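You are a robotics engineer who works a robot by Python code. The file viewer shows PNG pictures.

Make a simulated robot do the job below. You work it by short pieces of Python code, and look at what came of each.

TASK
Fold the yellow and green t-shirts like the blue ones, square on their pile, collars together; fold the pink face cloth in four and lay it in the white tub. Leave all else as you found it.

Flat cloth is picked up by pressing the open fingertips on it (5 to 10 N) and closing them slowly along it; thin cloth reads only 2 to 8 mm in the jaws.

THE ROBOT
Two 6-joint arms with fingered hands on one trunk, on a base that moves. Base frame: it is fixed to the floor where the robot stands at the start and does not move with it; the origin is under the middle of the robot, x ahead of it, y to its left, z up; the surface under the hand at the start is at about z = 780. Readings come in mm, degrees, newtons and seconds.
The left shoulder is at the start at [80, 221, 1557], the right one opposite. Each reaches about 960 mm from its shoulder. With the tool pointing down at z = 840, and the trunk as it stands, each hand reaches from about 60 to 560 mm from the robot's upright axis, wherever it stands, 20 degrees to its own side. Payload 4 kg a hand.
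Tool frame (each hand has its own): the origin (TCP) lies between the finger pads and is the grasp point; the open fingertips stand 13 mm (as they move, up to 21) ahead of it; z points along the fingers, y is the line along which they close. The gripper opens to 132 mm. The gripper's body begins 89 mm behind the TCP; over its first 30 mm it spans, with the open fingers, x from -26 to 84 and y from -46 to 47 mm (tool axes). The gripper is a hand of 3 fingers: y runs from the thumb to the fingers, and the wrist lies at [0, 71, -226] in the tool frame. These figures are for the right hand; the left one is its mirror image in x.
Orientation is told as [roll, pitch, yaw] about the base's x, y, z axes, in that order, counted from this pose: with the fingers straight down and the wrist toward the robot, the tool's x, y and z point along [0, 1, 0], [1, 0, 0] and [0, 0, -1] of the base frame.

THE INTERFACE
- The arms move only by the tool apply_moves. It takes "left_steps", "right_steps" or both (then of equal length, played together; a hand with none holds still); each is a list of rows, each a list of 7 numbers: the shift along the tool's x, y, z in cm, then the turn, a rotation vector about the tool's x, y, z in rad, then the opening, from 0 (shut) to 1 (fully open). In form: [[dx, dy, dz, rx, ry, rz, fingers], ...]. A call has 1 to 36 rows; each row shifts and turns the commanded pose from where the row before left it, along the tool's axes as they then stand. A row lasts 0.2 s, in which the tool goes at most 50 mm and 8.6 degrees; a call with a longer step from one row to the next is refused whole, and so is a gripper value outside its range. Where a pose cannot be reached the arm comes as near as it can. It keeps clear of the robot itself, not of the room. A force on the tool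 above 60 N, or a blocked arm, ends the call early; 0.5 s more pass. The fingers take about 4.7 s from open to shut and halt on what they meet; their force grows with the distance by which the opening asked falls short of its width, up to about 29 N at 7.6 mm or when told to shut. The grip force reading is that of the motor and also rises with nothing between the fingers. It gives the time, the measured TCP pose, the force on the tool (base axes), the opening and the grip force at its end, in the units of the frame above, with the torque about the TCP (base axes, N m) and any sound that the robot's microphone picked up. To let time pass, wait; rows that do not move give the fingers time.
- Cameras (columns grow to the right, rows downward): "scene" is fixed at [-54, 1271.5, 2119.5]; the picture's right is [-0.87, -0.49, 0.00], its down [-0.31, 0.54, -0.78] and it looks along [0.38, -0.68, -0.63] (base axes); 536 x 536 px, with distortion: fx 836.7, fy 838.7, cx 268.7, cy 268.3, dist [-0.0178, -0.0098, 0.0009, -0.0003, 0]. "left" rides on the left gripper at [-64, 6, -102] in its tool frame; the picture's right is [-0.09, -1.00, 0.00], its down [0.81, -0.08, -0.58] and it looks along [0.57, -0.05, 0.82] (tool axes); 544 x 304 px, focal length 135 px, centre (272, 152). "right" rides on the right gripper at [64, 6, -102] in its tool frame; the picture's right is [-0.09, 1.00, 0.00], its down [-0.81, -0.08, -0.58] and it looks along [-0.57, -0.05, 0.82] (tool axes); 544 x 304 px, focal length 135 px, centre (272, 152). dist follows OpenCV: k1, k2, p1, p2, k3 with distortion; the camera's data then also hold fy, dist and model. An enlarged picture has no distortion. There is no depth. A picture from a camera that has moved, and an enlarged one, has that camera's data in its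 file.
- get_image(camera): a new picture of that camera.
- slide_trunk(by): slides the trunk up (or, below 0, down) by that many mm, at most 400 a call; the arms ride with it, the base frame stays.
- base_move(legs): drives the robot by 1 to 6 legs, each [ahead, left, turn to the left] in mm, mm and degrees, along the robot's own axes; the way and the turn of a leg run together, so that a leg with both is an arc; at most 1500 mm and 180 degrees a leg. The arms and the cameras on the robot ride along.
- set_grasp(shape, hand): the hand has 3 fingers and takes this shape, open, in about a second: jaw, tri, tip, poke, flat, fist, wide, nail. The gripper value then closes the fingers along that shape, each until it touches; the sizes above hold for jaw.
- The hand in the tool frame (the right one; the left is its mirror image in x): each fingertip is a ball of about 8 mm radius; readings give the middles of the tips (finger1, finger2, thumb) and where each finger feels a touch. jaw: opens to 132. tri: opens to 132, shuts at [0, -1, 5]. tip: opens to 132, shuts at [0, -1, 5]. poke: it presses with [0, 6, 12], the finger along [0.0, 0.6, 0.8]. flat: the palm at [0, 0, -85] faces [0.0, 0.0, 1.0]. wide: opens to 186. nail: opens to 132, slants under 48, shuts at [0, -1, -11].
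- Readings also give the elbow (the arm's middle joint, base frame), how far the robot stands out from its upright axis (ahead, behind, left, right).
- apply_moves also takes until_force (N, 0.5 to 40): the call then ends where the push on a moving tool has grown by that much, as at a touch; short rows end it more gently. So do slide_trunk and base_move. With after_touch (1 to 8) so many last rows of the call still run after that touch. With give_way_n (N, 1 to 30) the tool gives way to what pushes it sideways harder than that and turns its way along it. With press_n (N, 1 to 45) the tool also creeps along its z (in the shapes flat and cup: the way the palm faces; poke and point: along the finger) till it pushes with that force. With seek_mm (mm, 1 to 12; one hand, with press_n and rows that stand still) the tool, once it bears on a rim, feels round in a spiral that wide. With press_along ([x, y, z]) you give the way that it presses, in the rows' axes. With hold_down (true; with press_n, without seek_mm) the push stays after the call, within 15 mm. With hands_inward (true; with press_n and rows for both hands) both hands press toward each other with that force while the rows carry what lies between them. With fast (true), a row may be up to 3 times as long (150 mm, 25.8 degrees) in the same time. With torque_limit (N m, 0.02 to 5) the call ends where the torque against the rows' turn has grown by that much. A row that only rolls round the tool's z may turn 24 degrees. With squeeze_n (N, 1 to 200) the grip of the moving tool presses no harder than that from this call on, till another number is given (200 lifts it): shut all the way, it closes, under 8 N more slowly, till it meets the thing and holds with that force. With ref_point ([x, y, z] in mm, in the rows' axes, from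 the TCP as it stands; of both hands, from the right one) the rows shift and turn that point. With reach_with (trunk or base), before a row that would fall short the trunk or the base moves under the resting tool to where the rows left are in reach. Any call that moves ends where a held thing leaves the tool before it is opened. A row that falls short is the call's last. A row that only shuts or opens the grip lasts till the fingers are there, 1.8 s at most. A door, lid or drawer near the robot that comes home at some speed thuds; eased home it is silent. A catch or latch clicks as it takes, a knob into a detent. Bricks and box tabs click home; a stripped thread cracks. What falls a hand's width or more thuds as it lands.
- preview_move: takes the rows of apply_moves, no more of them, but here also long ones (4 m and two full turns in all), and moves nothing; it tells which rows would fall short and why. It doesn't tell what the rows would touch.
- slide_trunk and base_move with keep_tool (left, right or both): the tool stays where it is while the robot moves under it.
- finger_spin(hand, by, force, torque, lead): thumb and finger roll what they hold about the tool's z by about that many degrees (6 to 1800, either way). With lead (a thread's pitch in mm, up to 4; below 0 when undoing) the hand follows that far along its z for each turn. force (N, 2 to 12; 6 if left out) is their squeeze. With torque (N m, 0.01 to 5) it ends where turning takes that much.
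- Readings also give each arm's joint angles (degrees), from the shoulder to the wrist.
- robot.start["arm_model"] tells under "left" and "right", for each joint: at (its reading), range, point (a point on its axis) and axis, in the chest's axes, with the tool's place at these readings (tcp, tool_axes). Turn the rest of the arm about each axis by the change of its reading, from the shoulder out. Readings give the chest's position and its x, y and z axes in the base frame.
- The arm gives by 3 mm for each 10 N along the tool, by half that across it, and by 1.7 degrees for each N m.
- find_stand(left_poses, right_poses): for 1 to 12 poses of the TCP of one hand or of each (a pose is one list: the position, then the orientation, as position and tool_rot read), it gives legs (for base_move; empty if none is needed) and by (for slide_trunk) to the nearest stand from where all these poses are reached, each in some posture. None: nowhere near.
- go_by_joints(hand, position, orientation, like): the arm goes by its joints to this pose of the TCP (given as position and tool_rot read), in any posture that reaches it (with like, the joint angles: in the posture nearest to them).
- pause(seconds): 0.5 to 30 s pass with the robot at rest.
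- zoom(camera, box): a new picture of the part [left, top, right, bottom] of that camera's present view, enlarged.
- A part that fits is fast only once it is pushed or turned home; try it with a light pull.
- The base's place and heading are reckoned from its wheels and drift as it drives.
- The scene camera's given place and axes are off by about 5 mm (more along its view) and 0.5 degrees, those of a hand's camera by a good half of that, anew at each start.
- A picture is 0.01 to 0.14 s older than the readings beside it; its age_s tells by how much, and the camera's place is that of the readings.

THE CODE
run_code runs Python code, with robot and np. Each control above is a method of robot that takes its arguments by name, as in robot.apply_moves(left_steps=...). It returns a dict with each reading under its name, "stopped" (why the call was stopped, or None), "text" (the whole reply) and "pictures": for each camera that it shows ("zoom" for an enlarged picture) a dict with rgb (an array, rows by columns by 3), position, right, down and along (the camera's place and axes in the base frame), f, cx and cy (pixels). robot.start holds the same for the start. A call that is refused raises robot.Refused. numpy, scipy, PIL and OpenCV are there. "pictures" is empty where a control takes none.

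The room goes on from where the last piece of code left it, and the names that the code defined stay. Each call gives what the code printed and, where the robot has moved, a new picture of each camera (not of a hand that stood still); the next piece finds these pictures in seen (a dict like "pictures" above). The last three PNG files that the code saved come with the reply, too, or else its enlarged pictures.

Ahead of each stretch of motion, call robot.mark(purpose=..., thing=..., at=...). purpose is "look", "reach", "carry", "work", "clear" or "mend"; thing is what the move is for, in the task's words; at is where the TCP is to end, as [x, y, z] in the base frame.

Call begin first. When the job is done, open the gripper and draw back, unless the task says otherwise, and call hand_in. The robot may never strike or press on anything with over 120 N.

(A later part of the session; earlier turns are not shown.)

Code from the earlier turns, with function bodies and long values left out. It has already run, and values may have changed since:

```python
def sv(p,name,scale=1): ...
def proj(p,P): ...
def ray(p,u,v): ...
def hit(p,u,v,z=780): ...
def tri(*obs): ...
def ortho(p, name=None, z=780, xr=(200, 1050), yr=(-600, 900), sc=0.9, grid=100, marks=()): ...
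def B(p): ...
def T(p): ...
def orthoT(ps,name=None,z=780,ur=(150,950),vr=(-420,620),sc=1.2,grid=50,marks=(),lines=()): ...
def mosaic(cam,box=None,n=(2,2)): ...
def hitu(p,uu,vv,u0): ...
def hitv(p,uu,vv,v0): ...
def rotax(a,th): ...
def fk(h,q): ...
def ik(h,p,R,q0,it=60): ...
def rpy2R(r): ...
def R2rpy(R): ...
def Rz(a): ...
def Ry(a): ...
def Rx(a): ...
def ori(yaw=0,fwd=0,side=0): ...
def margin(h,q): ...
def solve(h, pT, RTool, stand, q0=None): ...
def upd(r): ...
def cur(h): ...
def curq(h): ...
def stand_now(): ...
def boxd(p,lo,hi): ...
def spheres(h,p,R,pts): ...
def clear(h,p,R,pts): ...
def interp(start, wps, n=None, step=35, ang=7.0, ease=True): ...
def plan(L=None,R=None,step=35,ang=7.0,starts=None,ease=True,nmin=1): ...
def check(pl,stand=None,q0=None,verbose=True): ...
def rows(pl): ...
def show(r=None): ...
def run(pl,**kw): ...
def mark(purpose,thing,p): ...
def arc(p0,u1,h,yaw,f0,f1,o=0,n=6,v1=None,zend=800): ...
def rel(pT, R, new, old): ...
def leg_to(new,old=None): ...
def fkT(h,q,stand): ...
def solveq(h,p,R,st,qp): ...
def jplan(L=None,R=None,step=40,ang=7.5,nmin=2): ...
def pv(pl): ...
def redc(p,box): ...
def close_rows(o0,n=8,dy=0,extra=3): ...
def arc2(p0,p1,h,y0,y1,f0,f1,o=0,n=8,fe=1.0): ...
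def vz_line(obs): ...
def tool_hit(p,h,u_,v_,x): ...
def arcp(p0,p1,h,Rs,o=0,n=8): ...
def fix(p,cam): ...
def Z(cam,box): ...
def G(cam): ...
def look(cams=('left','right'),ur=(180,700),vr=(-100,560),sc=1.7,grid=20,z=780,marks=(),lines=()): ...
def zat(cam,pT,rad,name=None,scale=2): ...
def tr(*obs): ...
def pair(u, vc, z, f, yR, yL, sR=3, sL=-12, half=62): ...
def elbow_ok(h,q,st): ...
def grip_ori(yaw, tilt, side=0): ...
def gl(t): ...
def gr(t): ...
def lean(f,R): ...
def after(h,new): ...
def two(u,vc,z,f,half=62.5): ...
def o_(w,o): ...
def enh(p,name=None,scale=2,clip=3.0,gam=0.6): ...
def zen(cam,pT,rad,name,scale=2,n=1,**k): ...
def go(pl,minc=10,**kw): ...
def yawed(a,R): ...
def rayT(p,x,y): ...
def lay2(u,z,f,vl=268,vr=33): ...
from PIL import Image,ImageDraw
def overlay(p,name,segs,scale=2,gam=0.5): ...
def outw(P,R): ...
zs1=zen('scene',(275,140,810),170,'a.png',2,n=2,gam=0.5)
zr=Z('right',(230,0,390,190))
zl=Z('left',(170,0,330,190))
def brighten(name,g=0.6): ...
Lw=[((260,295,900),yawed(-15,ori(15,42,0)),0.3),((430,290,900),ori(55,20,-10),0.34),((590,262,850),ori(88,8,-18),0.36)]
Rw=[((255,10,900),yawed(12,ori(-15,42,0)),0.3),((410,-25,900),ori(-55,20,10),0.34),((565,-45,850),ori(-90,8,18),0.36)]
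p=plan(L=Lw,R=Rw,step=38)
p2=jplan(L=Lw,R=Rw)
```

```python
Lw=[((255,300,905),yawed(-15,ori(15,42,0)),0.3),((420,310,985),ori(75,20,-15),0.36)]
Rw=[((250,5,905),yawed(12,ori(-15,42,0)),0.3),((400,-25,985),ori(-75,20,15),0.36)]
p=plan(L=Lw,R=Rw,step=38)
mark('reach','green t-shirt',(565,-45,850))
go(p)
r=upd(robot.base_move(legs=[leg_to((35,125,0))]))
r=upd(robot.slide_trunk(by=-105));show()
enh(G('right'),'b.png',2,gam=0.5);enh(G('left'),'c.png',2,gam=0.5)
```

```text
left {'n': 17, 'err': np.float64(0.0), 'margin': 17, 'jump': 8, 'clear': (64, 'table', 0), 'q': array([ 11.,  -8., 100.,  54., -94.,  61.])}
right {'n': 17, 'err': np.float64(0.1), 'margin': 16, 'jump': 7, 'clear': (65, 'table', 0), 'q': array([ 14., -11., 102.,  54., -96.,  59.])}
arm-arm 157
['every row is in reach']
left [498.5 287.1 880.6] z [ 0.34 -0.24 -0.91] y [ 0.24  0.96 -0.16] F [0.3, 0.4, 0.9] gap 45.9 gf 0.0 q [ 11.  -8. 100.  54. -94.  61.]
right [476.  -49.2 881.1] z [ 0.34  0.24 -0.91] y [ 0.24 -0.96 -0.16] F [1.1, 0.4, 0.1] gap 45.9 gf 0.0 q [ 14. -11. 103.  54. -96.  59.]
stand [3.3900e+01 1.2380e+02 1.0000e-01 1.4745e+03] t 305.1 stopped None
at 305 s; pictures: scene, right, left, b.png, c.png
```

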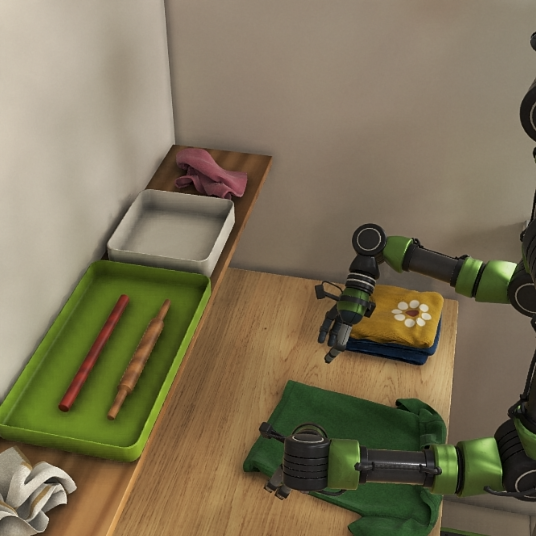

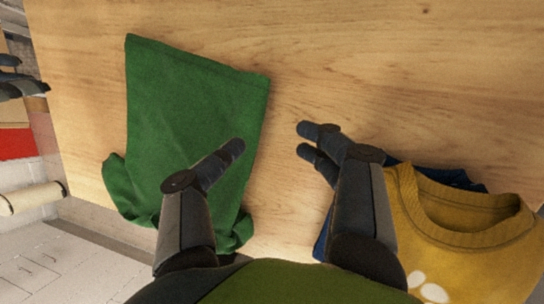

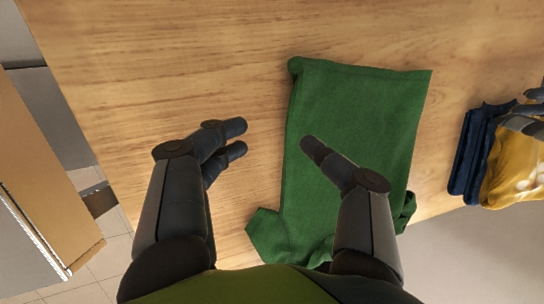

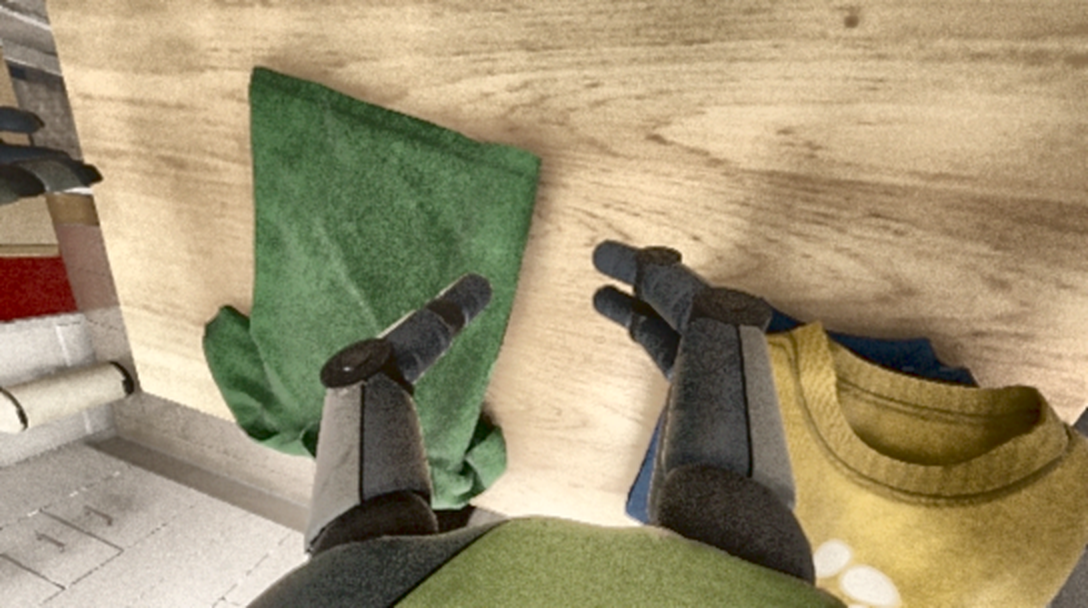

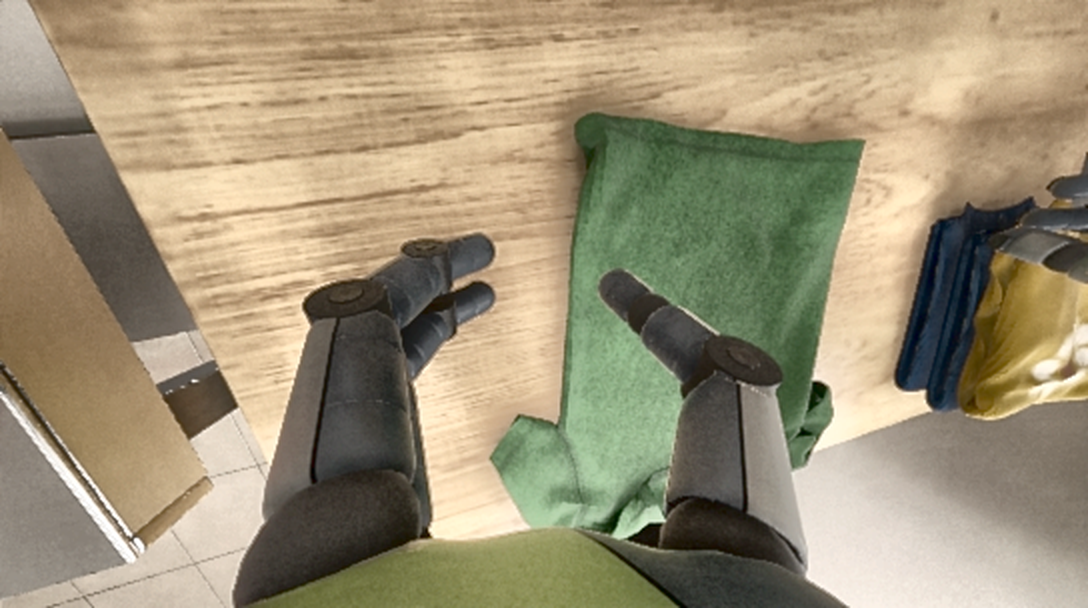

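```python
zr=Z('right',(220,60,300,130));zr['s']=2
zr=zen('right',(520,-5,790),55,'a.png',2,n=4,gam=0.5)
zr2=zen('right',(310,5,790),75,'b.png',2,n=4,gam=0.5)
zl=zen('left',(560,225,790),55,'c.png',2,n=4,gam=0.5)
```

```text
at 305 s; pictures: a.png, b.png, c.png
```

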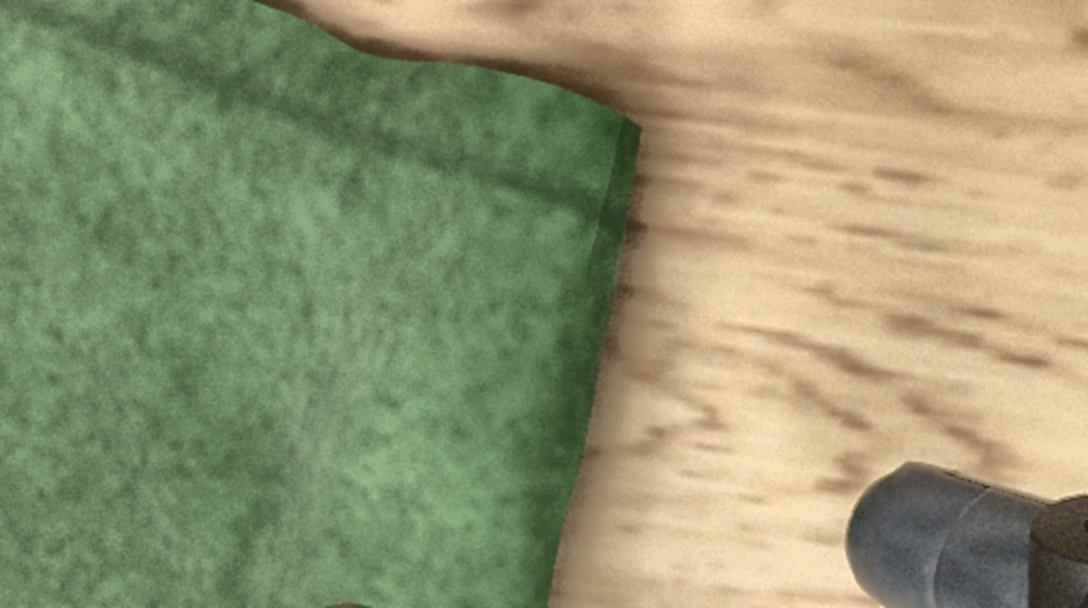

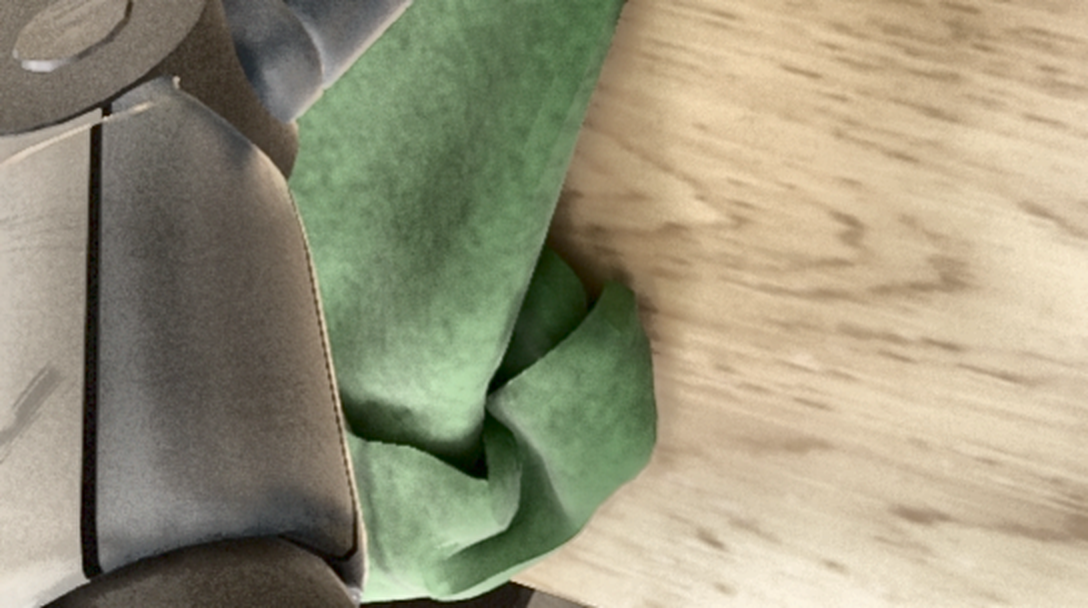

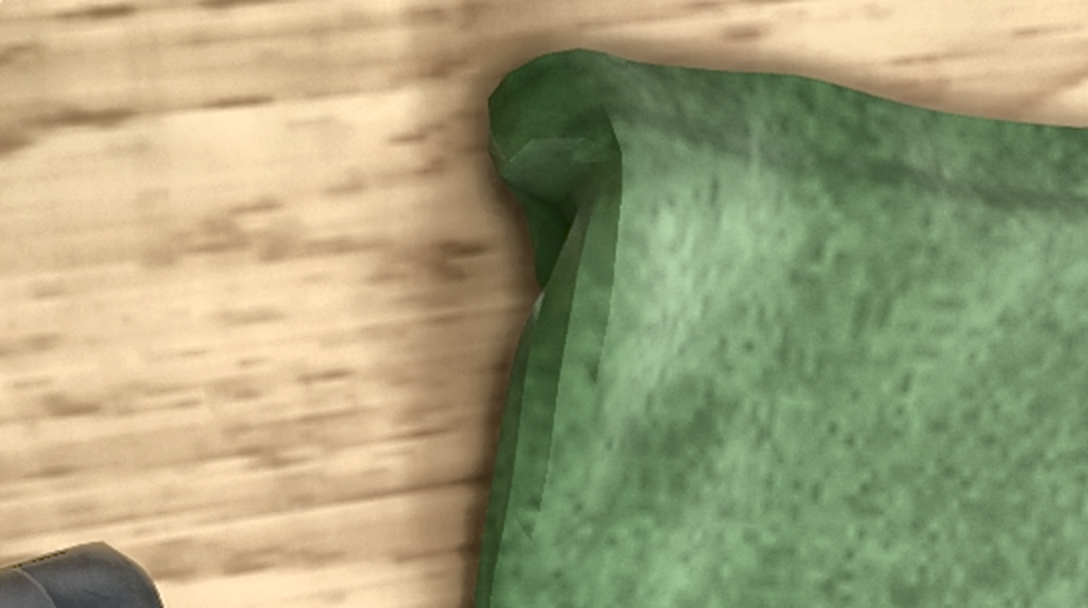

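```python
o=look(('left','right'),ur=(180,640),vr=(-80,400),sc=2.2,grid=20,z=788);brighten('a.png');brighten('b.png')
```

```text
at 305 s; pictures: a.png, b.png
```

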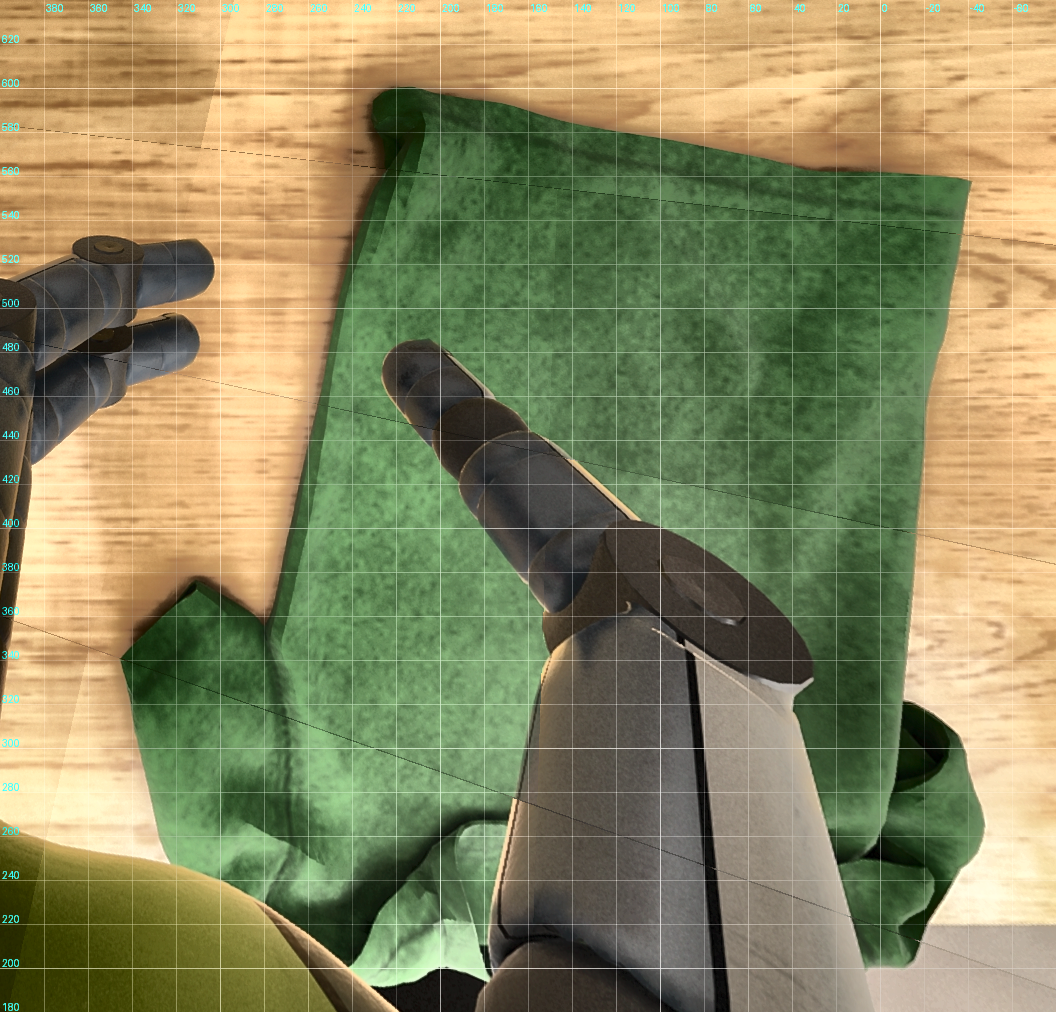

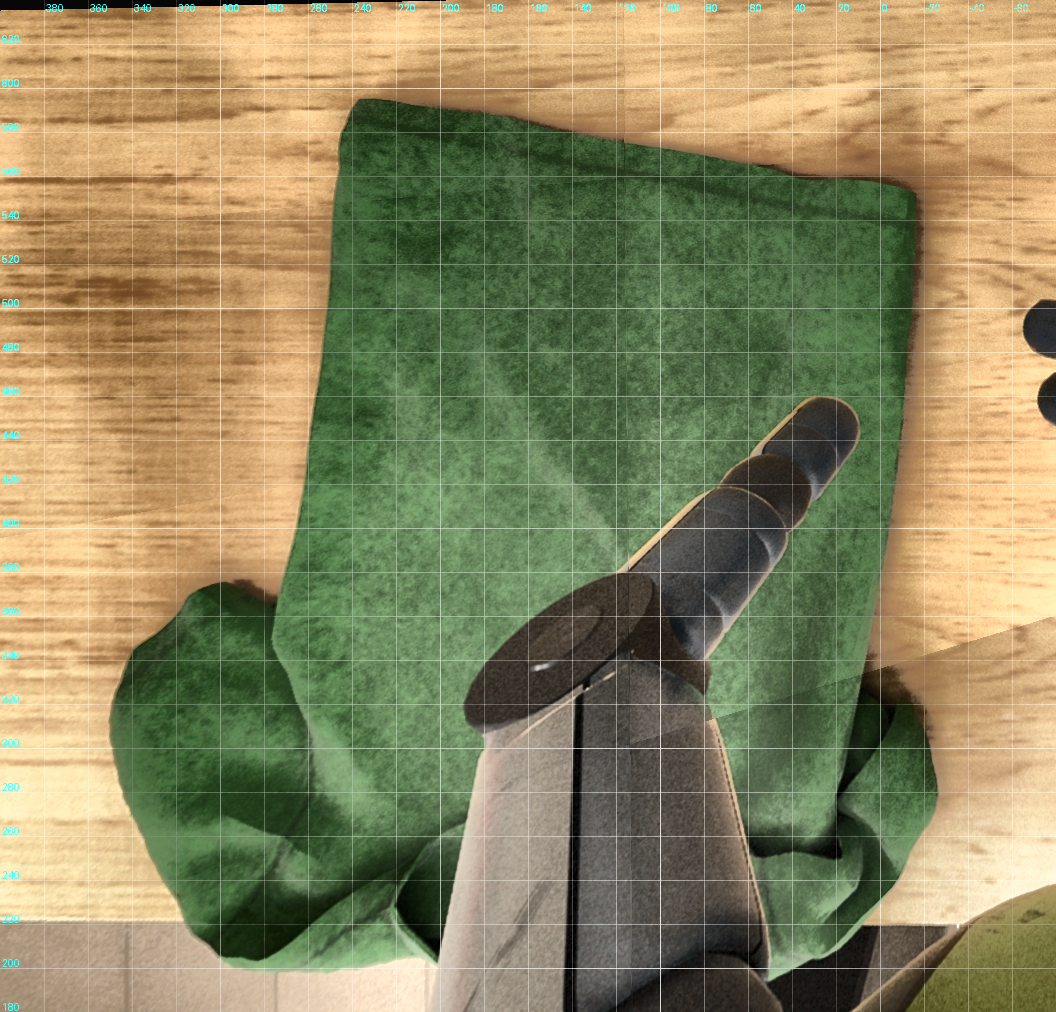

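```python
p=plan(L=[((612,225,832),ori(84,4,-4),0.36)],R=[((604,-8,828),ori(-96,0,4),0.36)],step=35)
go(p);show()
zr=zen('right',(560,25,790),70,'a.png',2,n=4,gam=0.45)
zl=zen('left',(590,190,790),70,'b.png',2,n=4,gam=0.45)
```

```text
left {'n': 6, 'err': np.float64(0.0), 'margin': 21, 'jump': 9, 'clear': (24, 'shelf', 6), 'q': array([ -4.,  19.,  64.,  44., -83.,  81.])}
right {'n': 6, 'err': np.float64(0.0), 'margin': 19, 'jump': 10, 'clear': (32, 'shelf', 6), 'q': array([ -0.,  17.,  65.,  44., -81.,  90.])}
arm-arm 164
['every row is in reach']
left [611.5 225.  832.2] z [ 0.07 -0.07 -1.  ] y [ 0.1   0.99 -0.06] F [0.4, 0.2, 0.8] gap 45.9 gf 0.0 q [ -4.  18.  66.  44. -83.  81.]
right [603.6  -7.3 827.9] z [ 0.    0.07 -1.  ] y [-0.1  -0.99 -0.07] F [0.3, -0.4, 0.1] gap 45.9 gf 0.0 q [ -0.  16.  67.  44. -81.  90.]
stand [3.3900e+01 1.2380e+02 1.0000e-01 1.4745e+03] t 306.9 stopped None
at 307 s; pictures: scene, right, left, a.png, b.png
```

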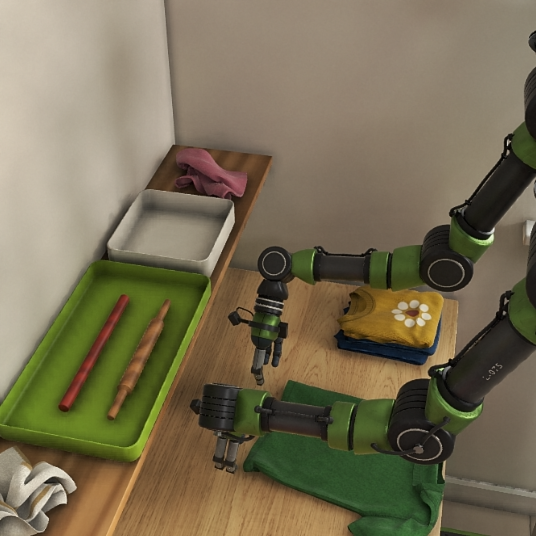

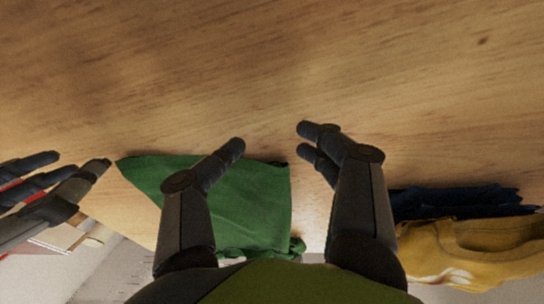

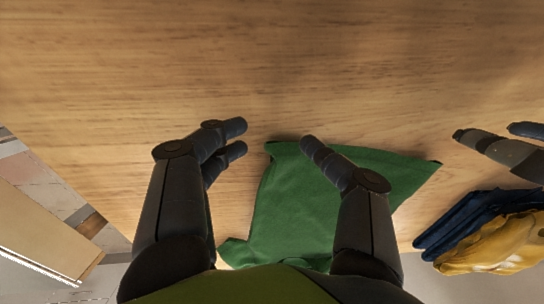

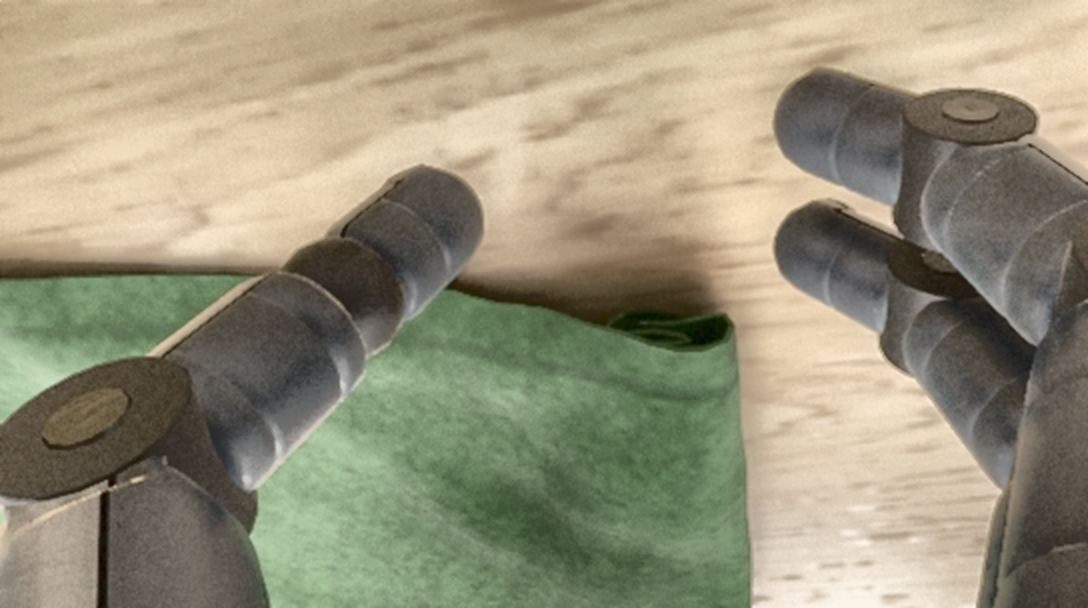

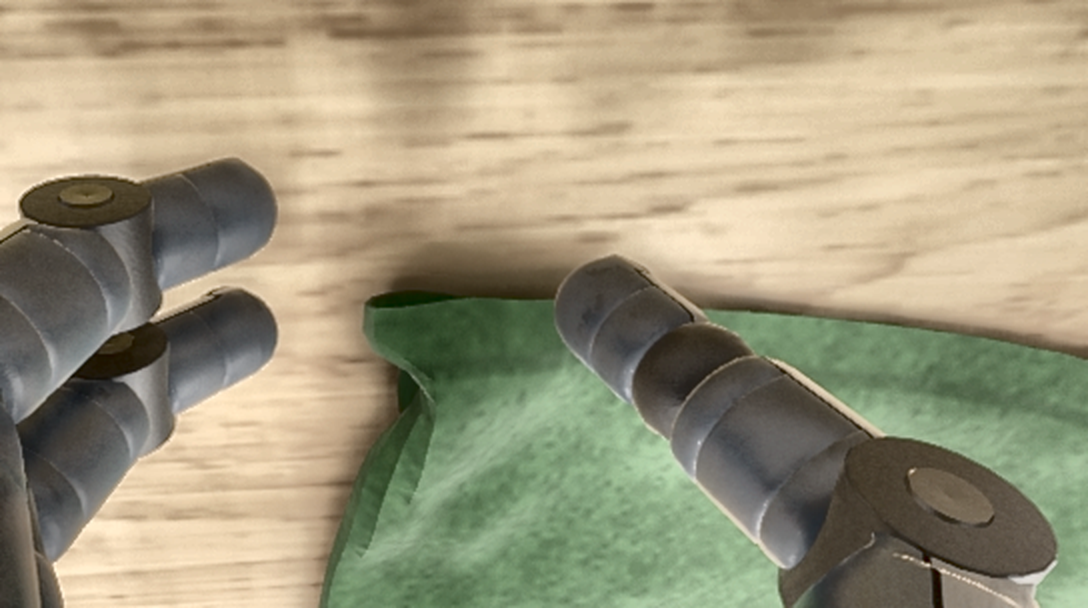

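```python
zr=zen('right',(556,0,792),26,'a.png',2,n=8,gam=0.35,clip=4)
zl=zen('left',(590,215,792),30,'b.png',2,n=8,gam=0.35,clip=4)
zl2=zen('left',(556,0,792),35,'c.png',2,n=8,gam=0.35,clip=4)
```

```text
at 307 s; pictures: a.png, b.png, c.png
```

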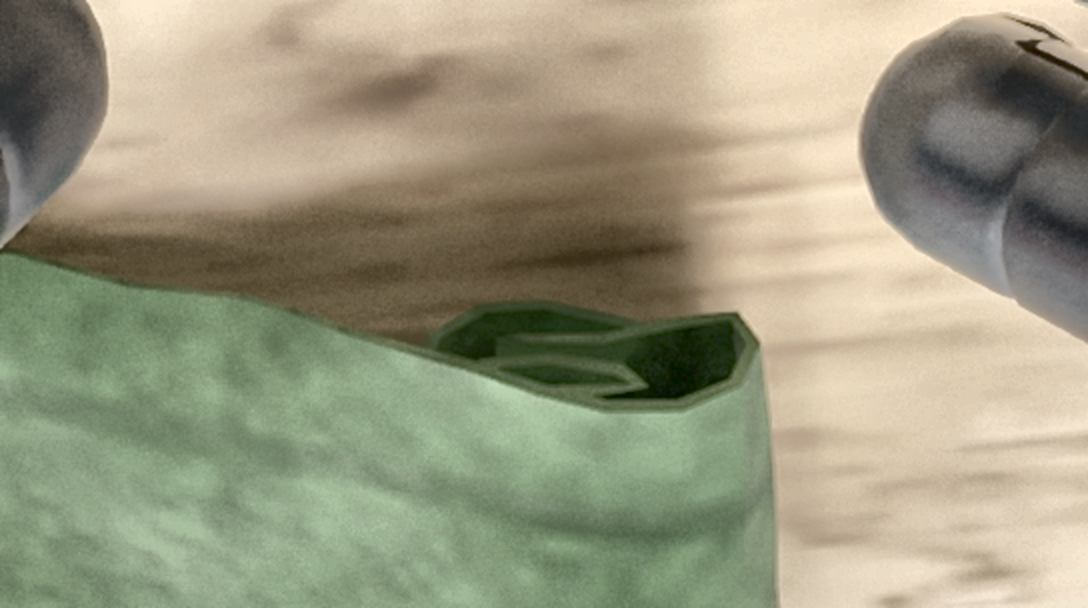

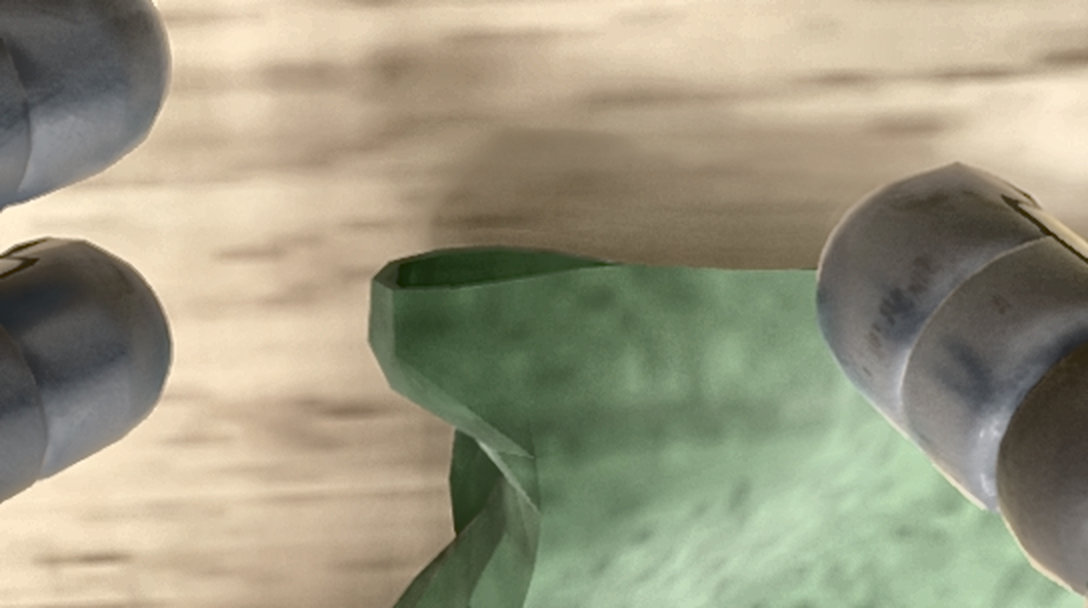

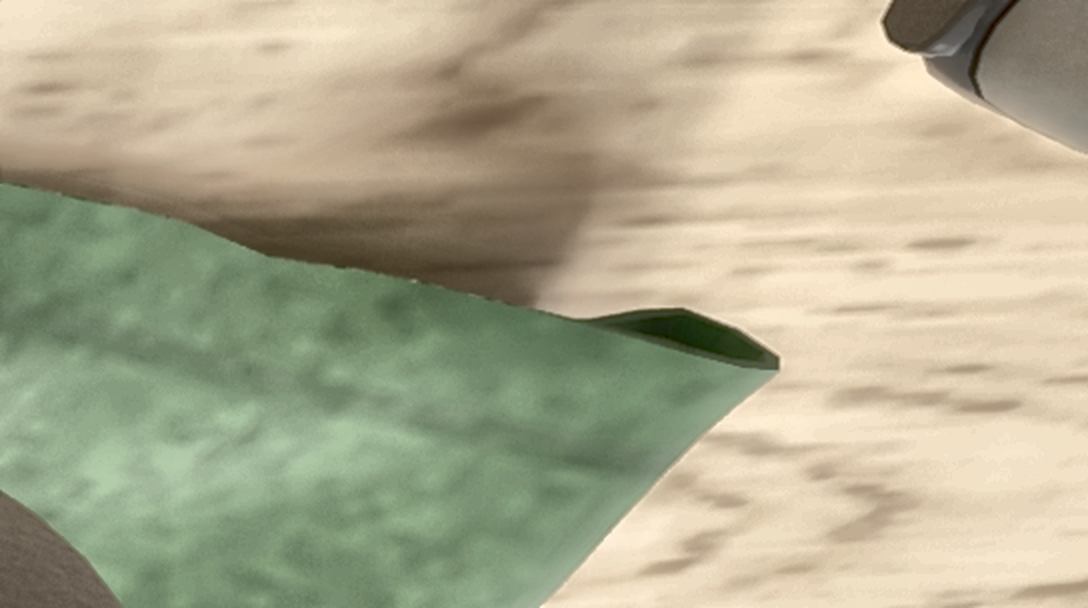

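```python
RLv=ori(82,0,0);RRv=ori(-98,0,0)
p=plan(L=[((575,190,828),RLv,0.36),((560,185,801),RLv,0.36)],R=[((560,50,826),RRv,0.36),((540,66,801),RRv,0.36)],step=25)
rs=check(p)
d=np.array([66,0,0.])
p2=plan(L=[(np.array([560,185,797.])+d,RLv,0.36)],R=[(np.array([540,66,797.])+d,RRv,0.36)],starts={'left':(np.array([560,185,797.]),RLv,0.36),'right':(np.array([540,66,797.]),RRv,0.36)},step=10)
rs2=check(p2,q0={h:rs[h]['q'] for h in ('left','right')})
```

```text
left {'n': 6, 'err': np.float64(0.1), 'margin': 31, 'jump': 2, 'clear': (24, 'shelf', 0), 'q': array([-11.,  15.,  65.,  41., -80.,  86.])}
right {'n': 6, 'err': np.float64(0.1), 'margin': 34, 'jump': 4, 'clear': (32, 'shelf', 0), 'q': array([-13.,   8.,  74.,  40., -71., 101.])}
arm-arm 35
left {'n': 8, 'err': np.float64(0.1), 'margin': 35, 'jump': 4, 'clear': (30, 'shelf', 8), 'q': array([-10.,  30.,  42.,  42., -75.,  79.])}
right {'n': 8, 'err': np.float64(0.2), 'margin': 45, 'jump': 3, 'clear': (49, 'table', 0), 'q': array([-11.,  20.,  56.,  41., -68.,  96.])}
arm-arm 35
at 307 s; pictures: none, as the robot has not moved
```

```python
p=plan(L=[((578,196,826),RLv,0.32),((560,192,801),RLv,0.32)],R=[((560,42,826),RRv,0.32),((538,56,801),RRv,0.32)],step=25)
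mark('reach','green t-shirt',(538,56,797))
go(p)
def toolrows(h,d,n,o):
    R=cur(h)[1];t=R.T@np.array(d,float)/10/n
    return [[float(t[0]),float(t[1]),0,0,0,0,o]]*n
mark('work','green t-shirt',(604,56,797))
st_=[[0,0,0,0,0,0,0.32]]*4
r=upd(robot.apply_moves(left_steps=st_+toolrows('left',(67,0,0),7,0.32),right_steps=st_+toolrows('right',(67,2,0),7,0.32),press_n=4));show()
o=look(('scene',),ur=(180,700),vr=(-100,400),sc=2.0,grid=20,z=788);brighten('a.png')
```

```text
left {'n': 6, 'err': np.float64(0.1), 'margin': 31, 'jump': 2, 'clear': (24, 'shelf', 0), 'q': array([-10.,  15.,  65.,  41., -81.,  85.])}
right {'n': 6, 'err': np.float64(0.1), 'margin': 34, 'jump': 4, 'clear': (32, 'shelf', 0), 'q': array([-11.,   8.,  75.,  40., -72., 100.])}
arm-arm 52
['every row is in reach']
left [626.8 192.2 797. ] z [ 0.  0. -1.] y [0.14 0.99 0.01] F [-0.1, -0.5, 2.8] gap 42.0 gf 0.1 q [ -9.  28.  45.  41. -76.  79.]
right [605.1  58.1 796.2] z [-0.  0. -1.] y [-0.14 -0.99 -0.  ] F [-1.6, -1.0, 4.8] gap 43.5 gf 0.0 q [-10.  19.  58.  41. -69.  96.]
stand [3.3900e+01 1.2380e+02 1.0000e-01 1.4745e+03] t 312.2 stopped None
at 312 s; pictures: scene, right, left, a.png
```

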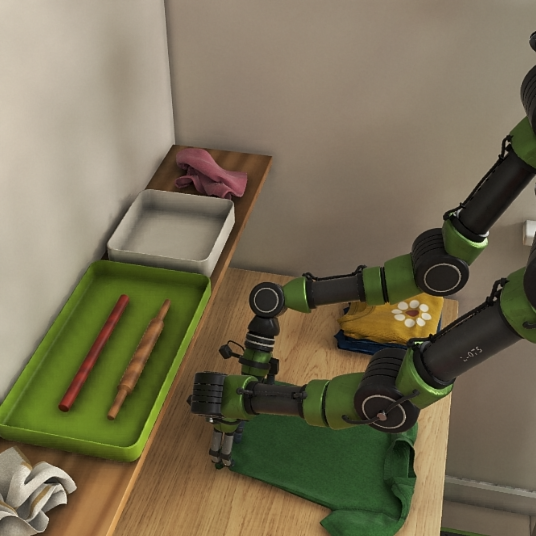

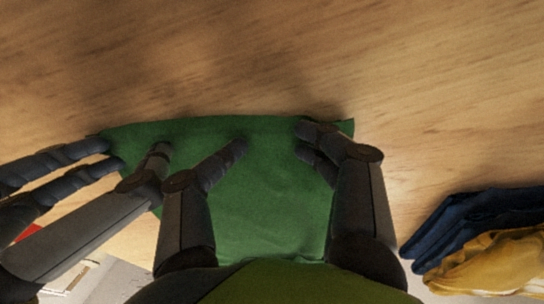

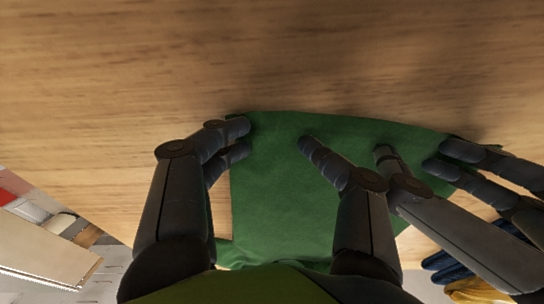

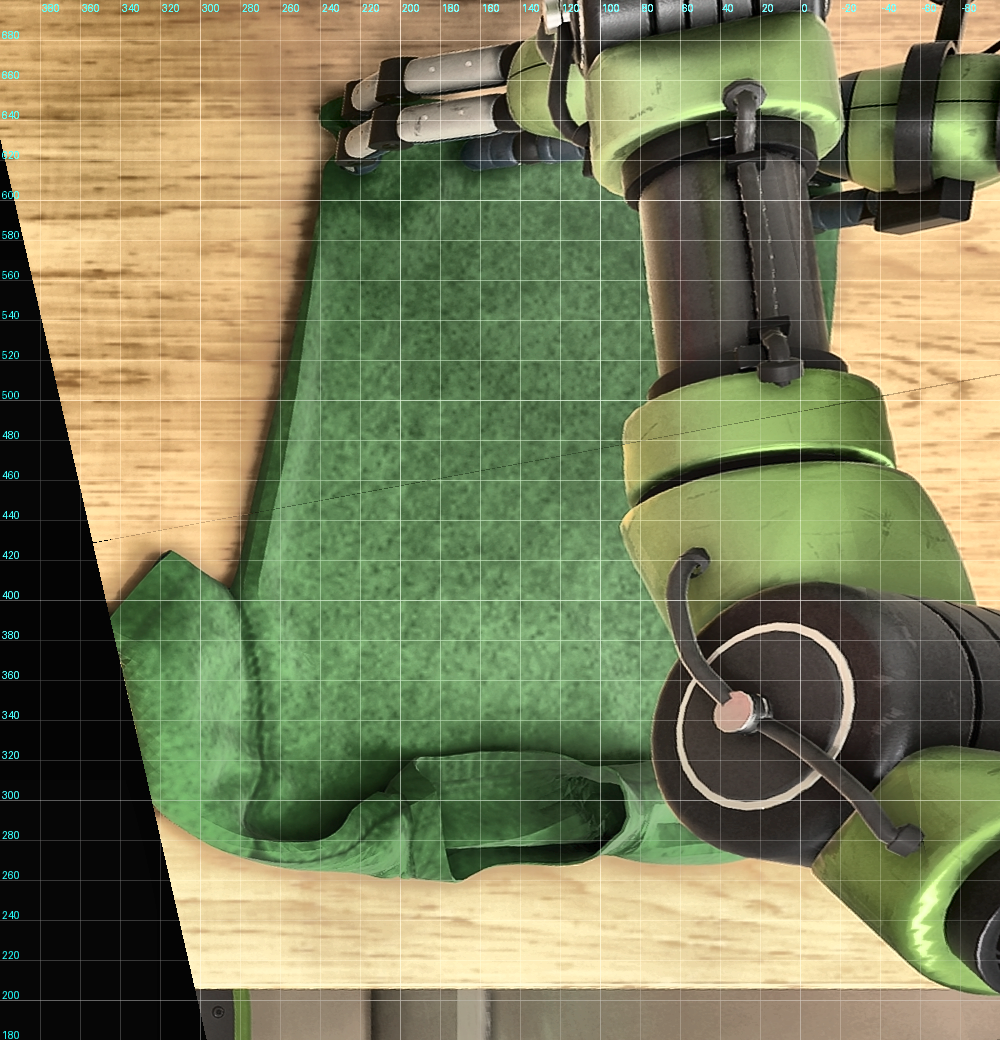

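```python
Rb=ori(-95,0,0)
W1=[((590,60,835),RRv,0.4),((450,105,850),Rb,0.75),((365,122,822),Rb,0.82),((345,123,801),Rb,0.82)]
W2=[((290,128,801),Rb,0.82),((240,132,801),Rb,0.82),((212,134,806),Rb,0.82)]
p=plan(R=W1+W2,L=[(cur('left')[0],cur('left')[1],0.32)],step=30)
rs=check(p);pv({'right':p['right']})
```

```text
left {'n': 16, 'err': np.float64(0.2), 'margin': 40, 'jump': 0, 'clear': (30, 'shelf', 16), 'q': array([ -9.,  29.,  42.,  41., -75.,  79.])}
right {'n': 16, 'err': np.float64(0.1), 'margin': 27, 'jump': 8, 'clear': (39, 'shelf', 2), 'q': array([-60., -28., 109.,  22., -45., 145.])}
arm-arm 50
['every row is in reach']
at 312 s; pictures: scene
```

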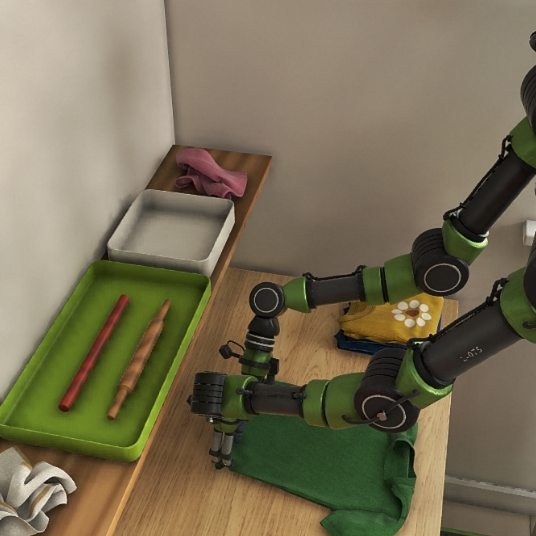

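```python
p=plan(R=[((600,58,822),RRv,0.34)]+W1[1:],step=35)
mark('reach','green t-shirt',(345,123,801))
go(p);show()
zr=zen('right',(310,120,800),120,'a.png',2,n=2,gam=0.5)
zs1=zen('scene',(300,120,800),150,'b.png',2,n=2,gam=0.5)
```

```text
right {'n': 10, 'err': np.float64(0.1), 'margin': 38, 'jump': 8, 'clear': (39, 'shelf', 1), 'q': array([-34., -16.,  99.,  35., -61., 117.])}
['every row is in reach']
left [627.5 191.7 797. ] z [ 0.01  0.   -1.  ] y [0.14 0.99 0.  ] F [0.0, -0.6, 2.6] gap 42.6 gf 0.0 q [ -9.  28.  44.  41. -76.  79.]
right [345.3 122.8 800.4] z [ 0. -0. -1.] y [-0.09 -1.    0.  ] F [-0.5, -0.5, 0.8] gap 109.8 gf 0.0 q [-34. -16. 100.  35. -60. 118.]
stand [3.3900e+01 1.2380e+02 1.0000e-01 1.4745e+03] t 314.9 stopped None
at 315 s; pictures: scene, right, a.png, b.png
```

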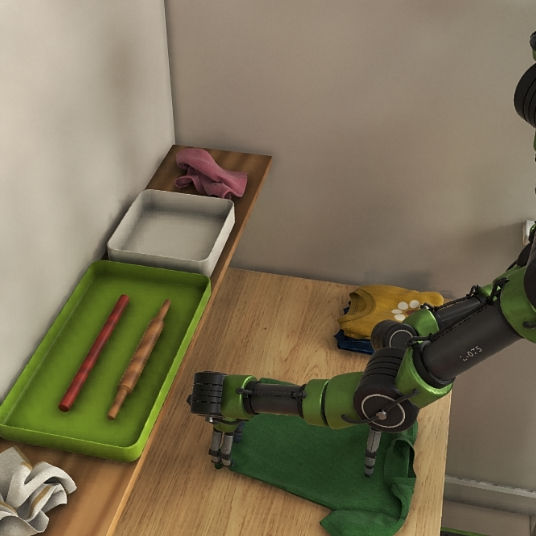

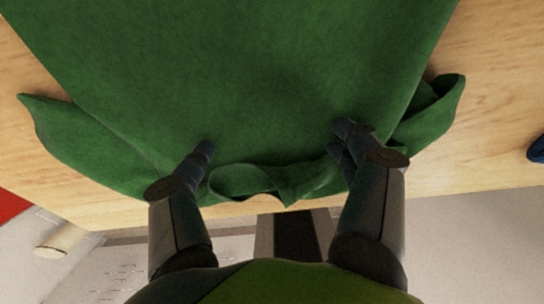

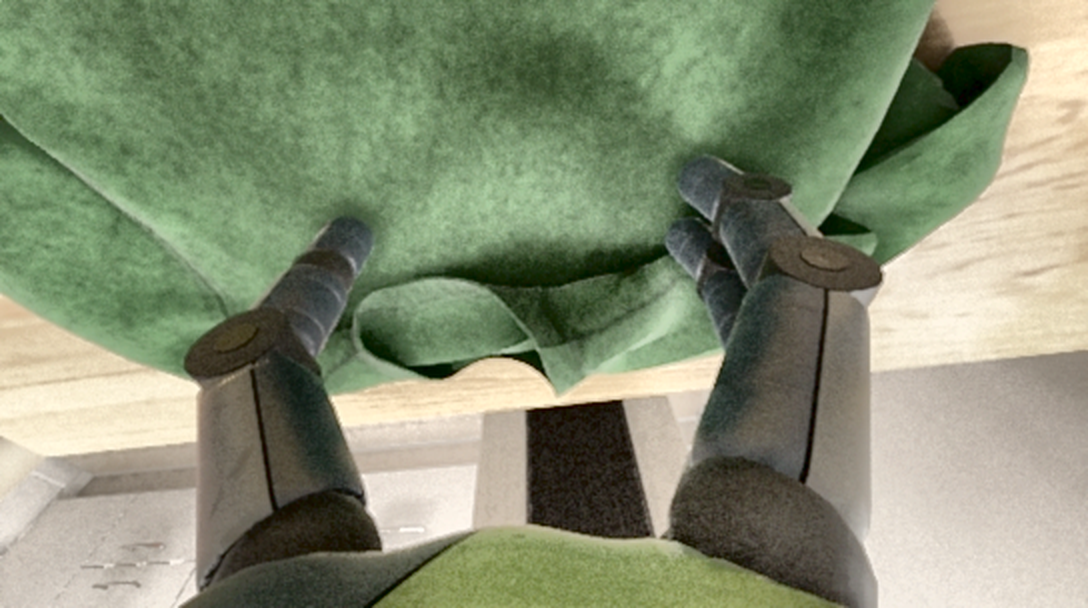

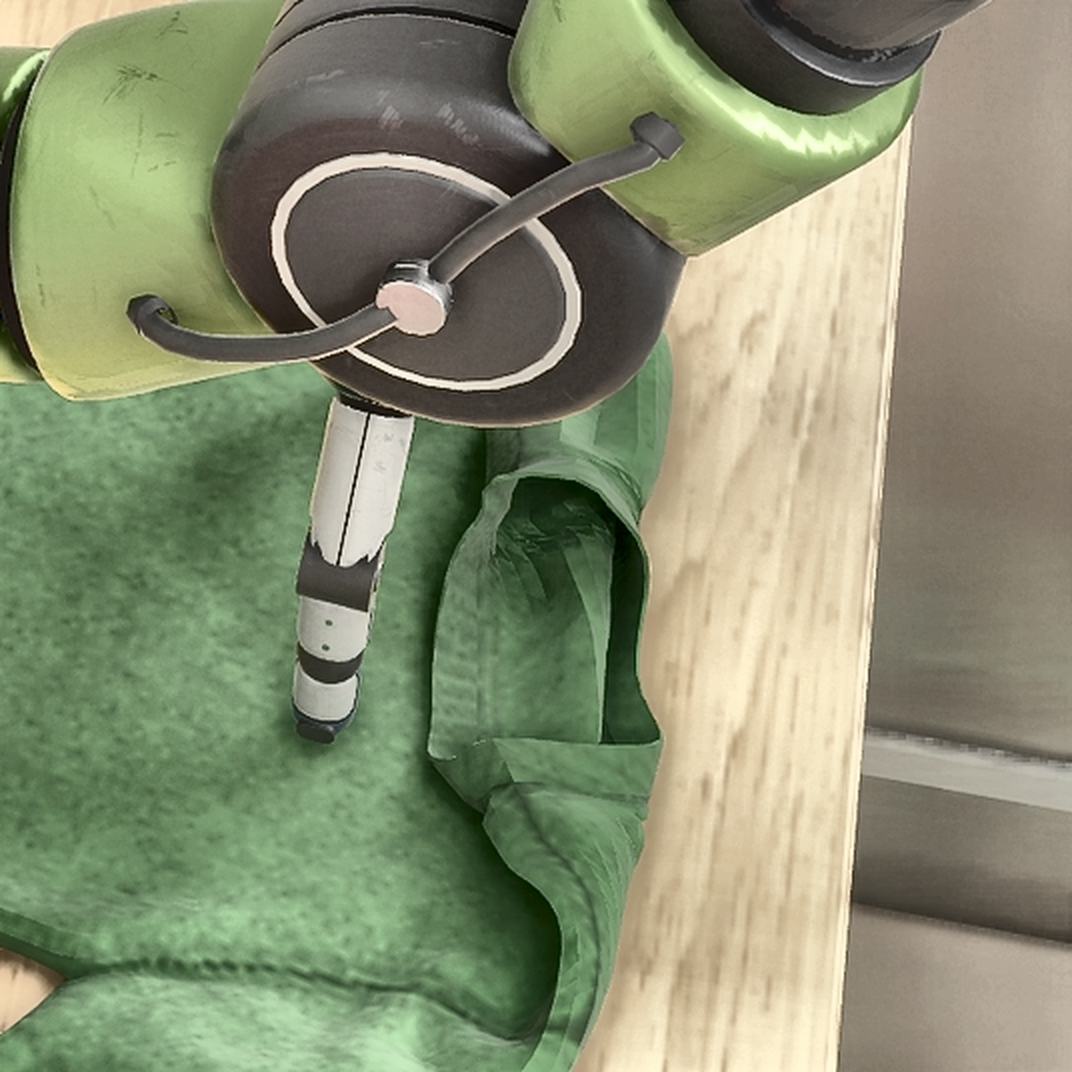

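```python
p=plan(R=[((290,130,800),Rb,0.82),((250,135,800),Rb,0.82),((220,138,800),Rb,0.82)],step=16)
mark('work','green t-shirt',(220,138,800))
go(p);show()
zr=zen('right',(240,130,800),130,'a.png',2,n=2,gam=0.5)
zs1=zen('scene',(260,130,800),160,'b.png',2,n=2,gam=0.5)
```

```text
right {'n': 9, 'err': np.float64(0.1), 'margin': 29, 'jump': 4, 'clear': (52, 'table', 0), 'q': array([-59., -27., 107.,  24., -45., 143.])}
['every row is in reach']
left [627.4 191.6 797.1] z [ 0.01  0.   -1.  ] y [0.14 0.99 0.01] F [0.0, -0.3, 3.1] gap 42.3 gf 0.1 q [ -9.  28.  44.  41. -76.  79.]
right [220.  137.  799.7] z [-0. -0. -1.] y [-0.08 -1.    0.  ] F [0.4, -0.2, 0.3] gap 109.8 gf 0.0 q [-59. -27. 107.  24. -46. 142.]
stand [3.3900e+01 1.2380e+02 1.0000e-01 1.4745e+03] t 317.2 stopped None
at 317 s; pictures: scene, right, a.png, b.png
```

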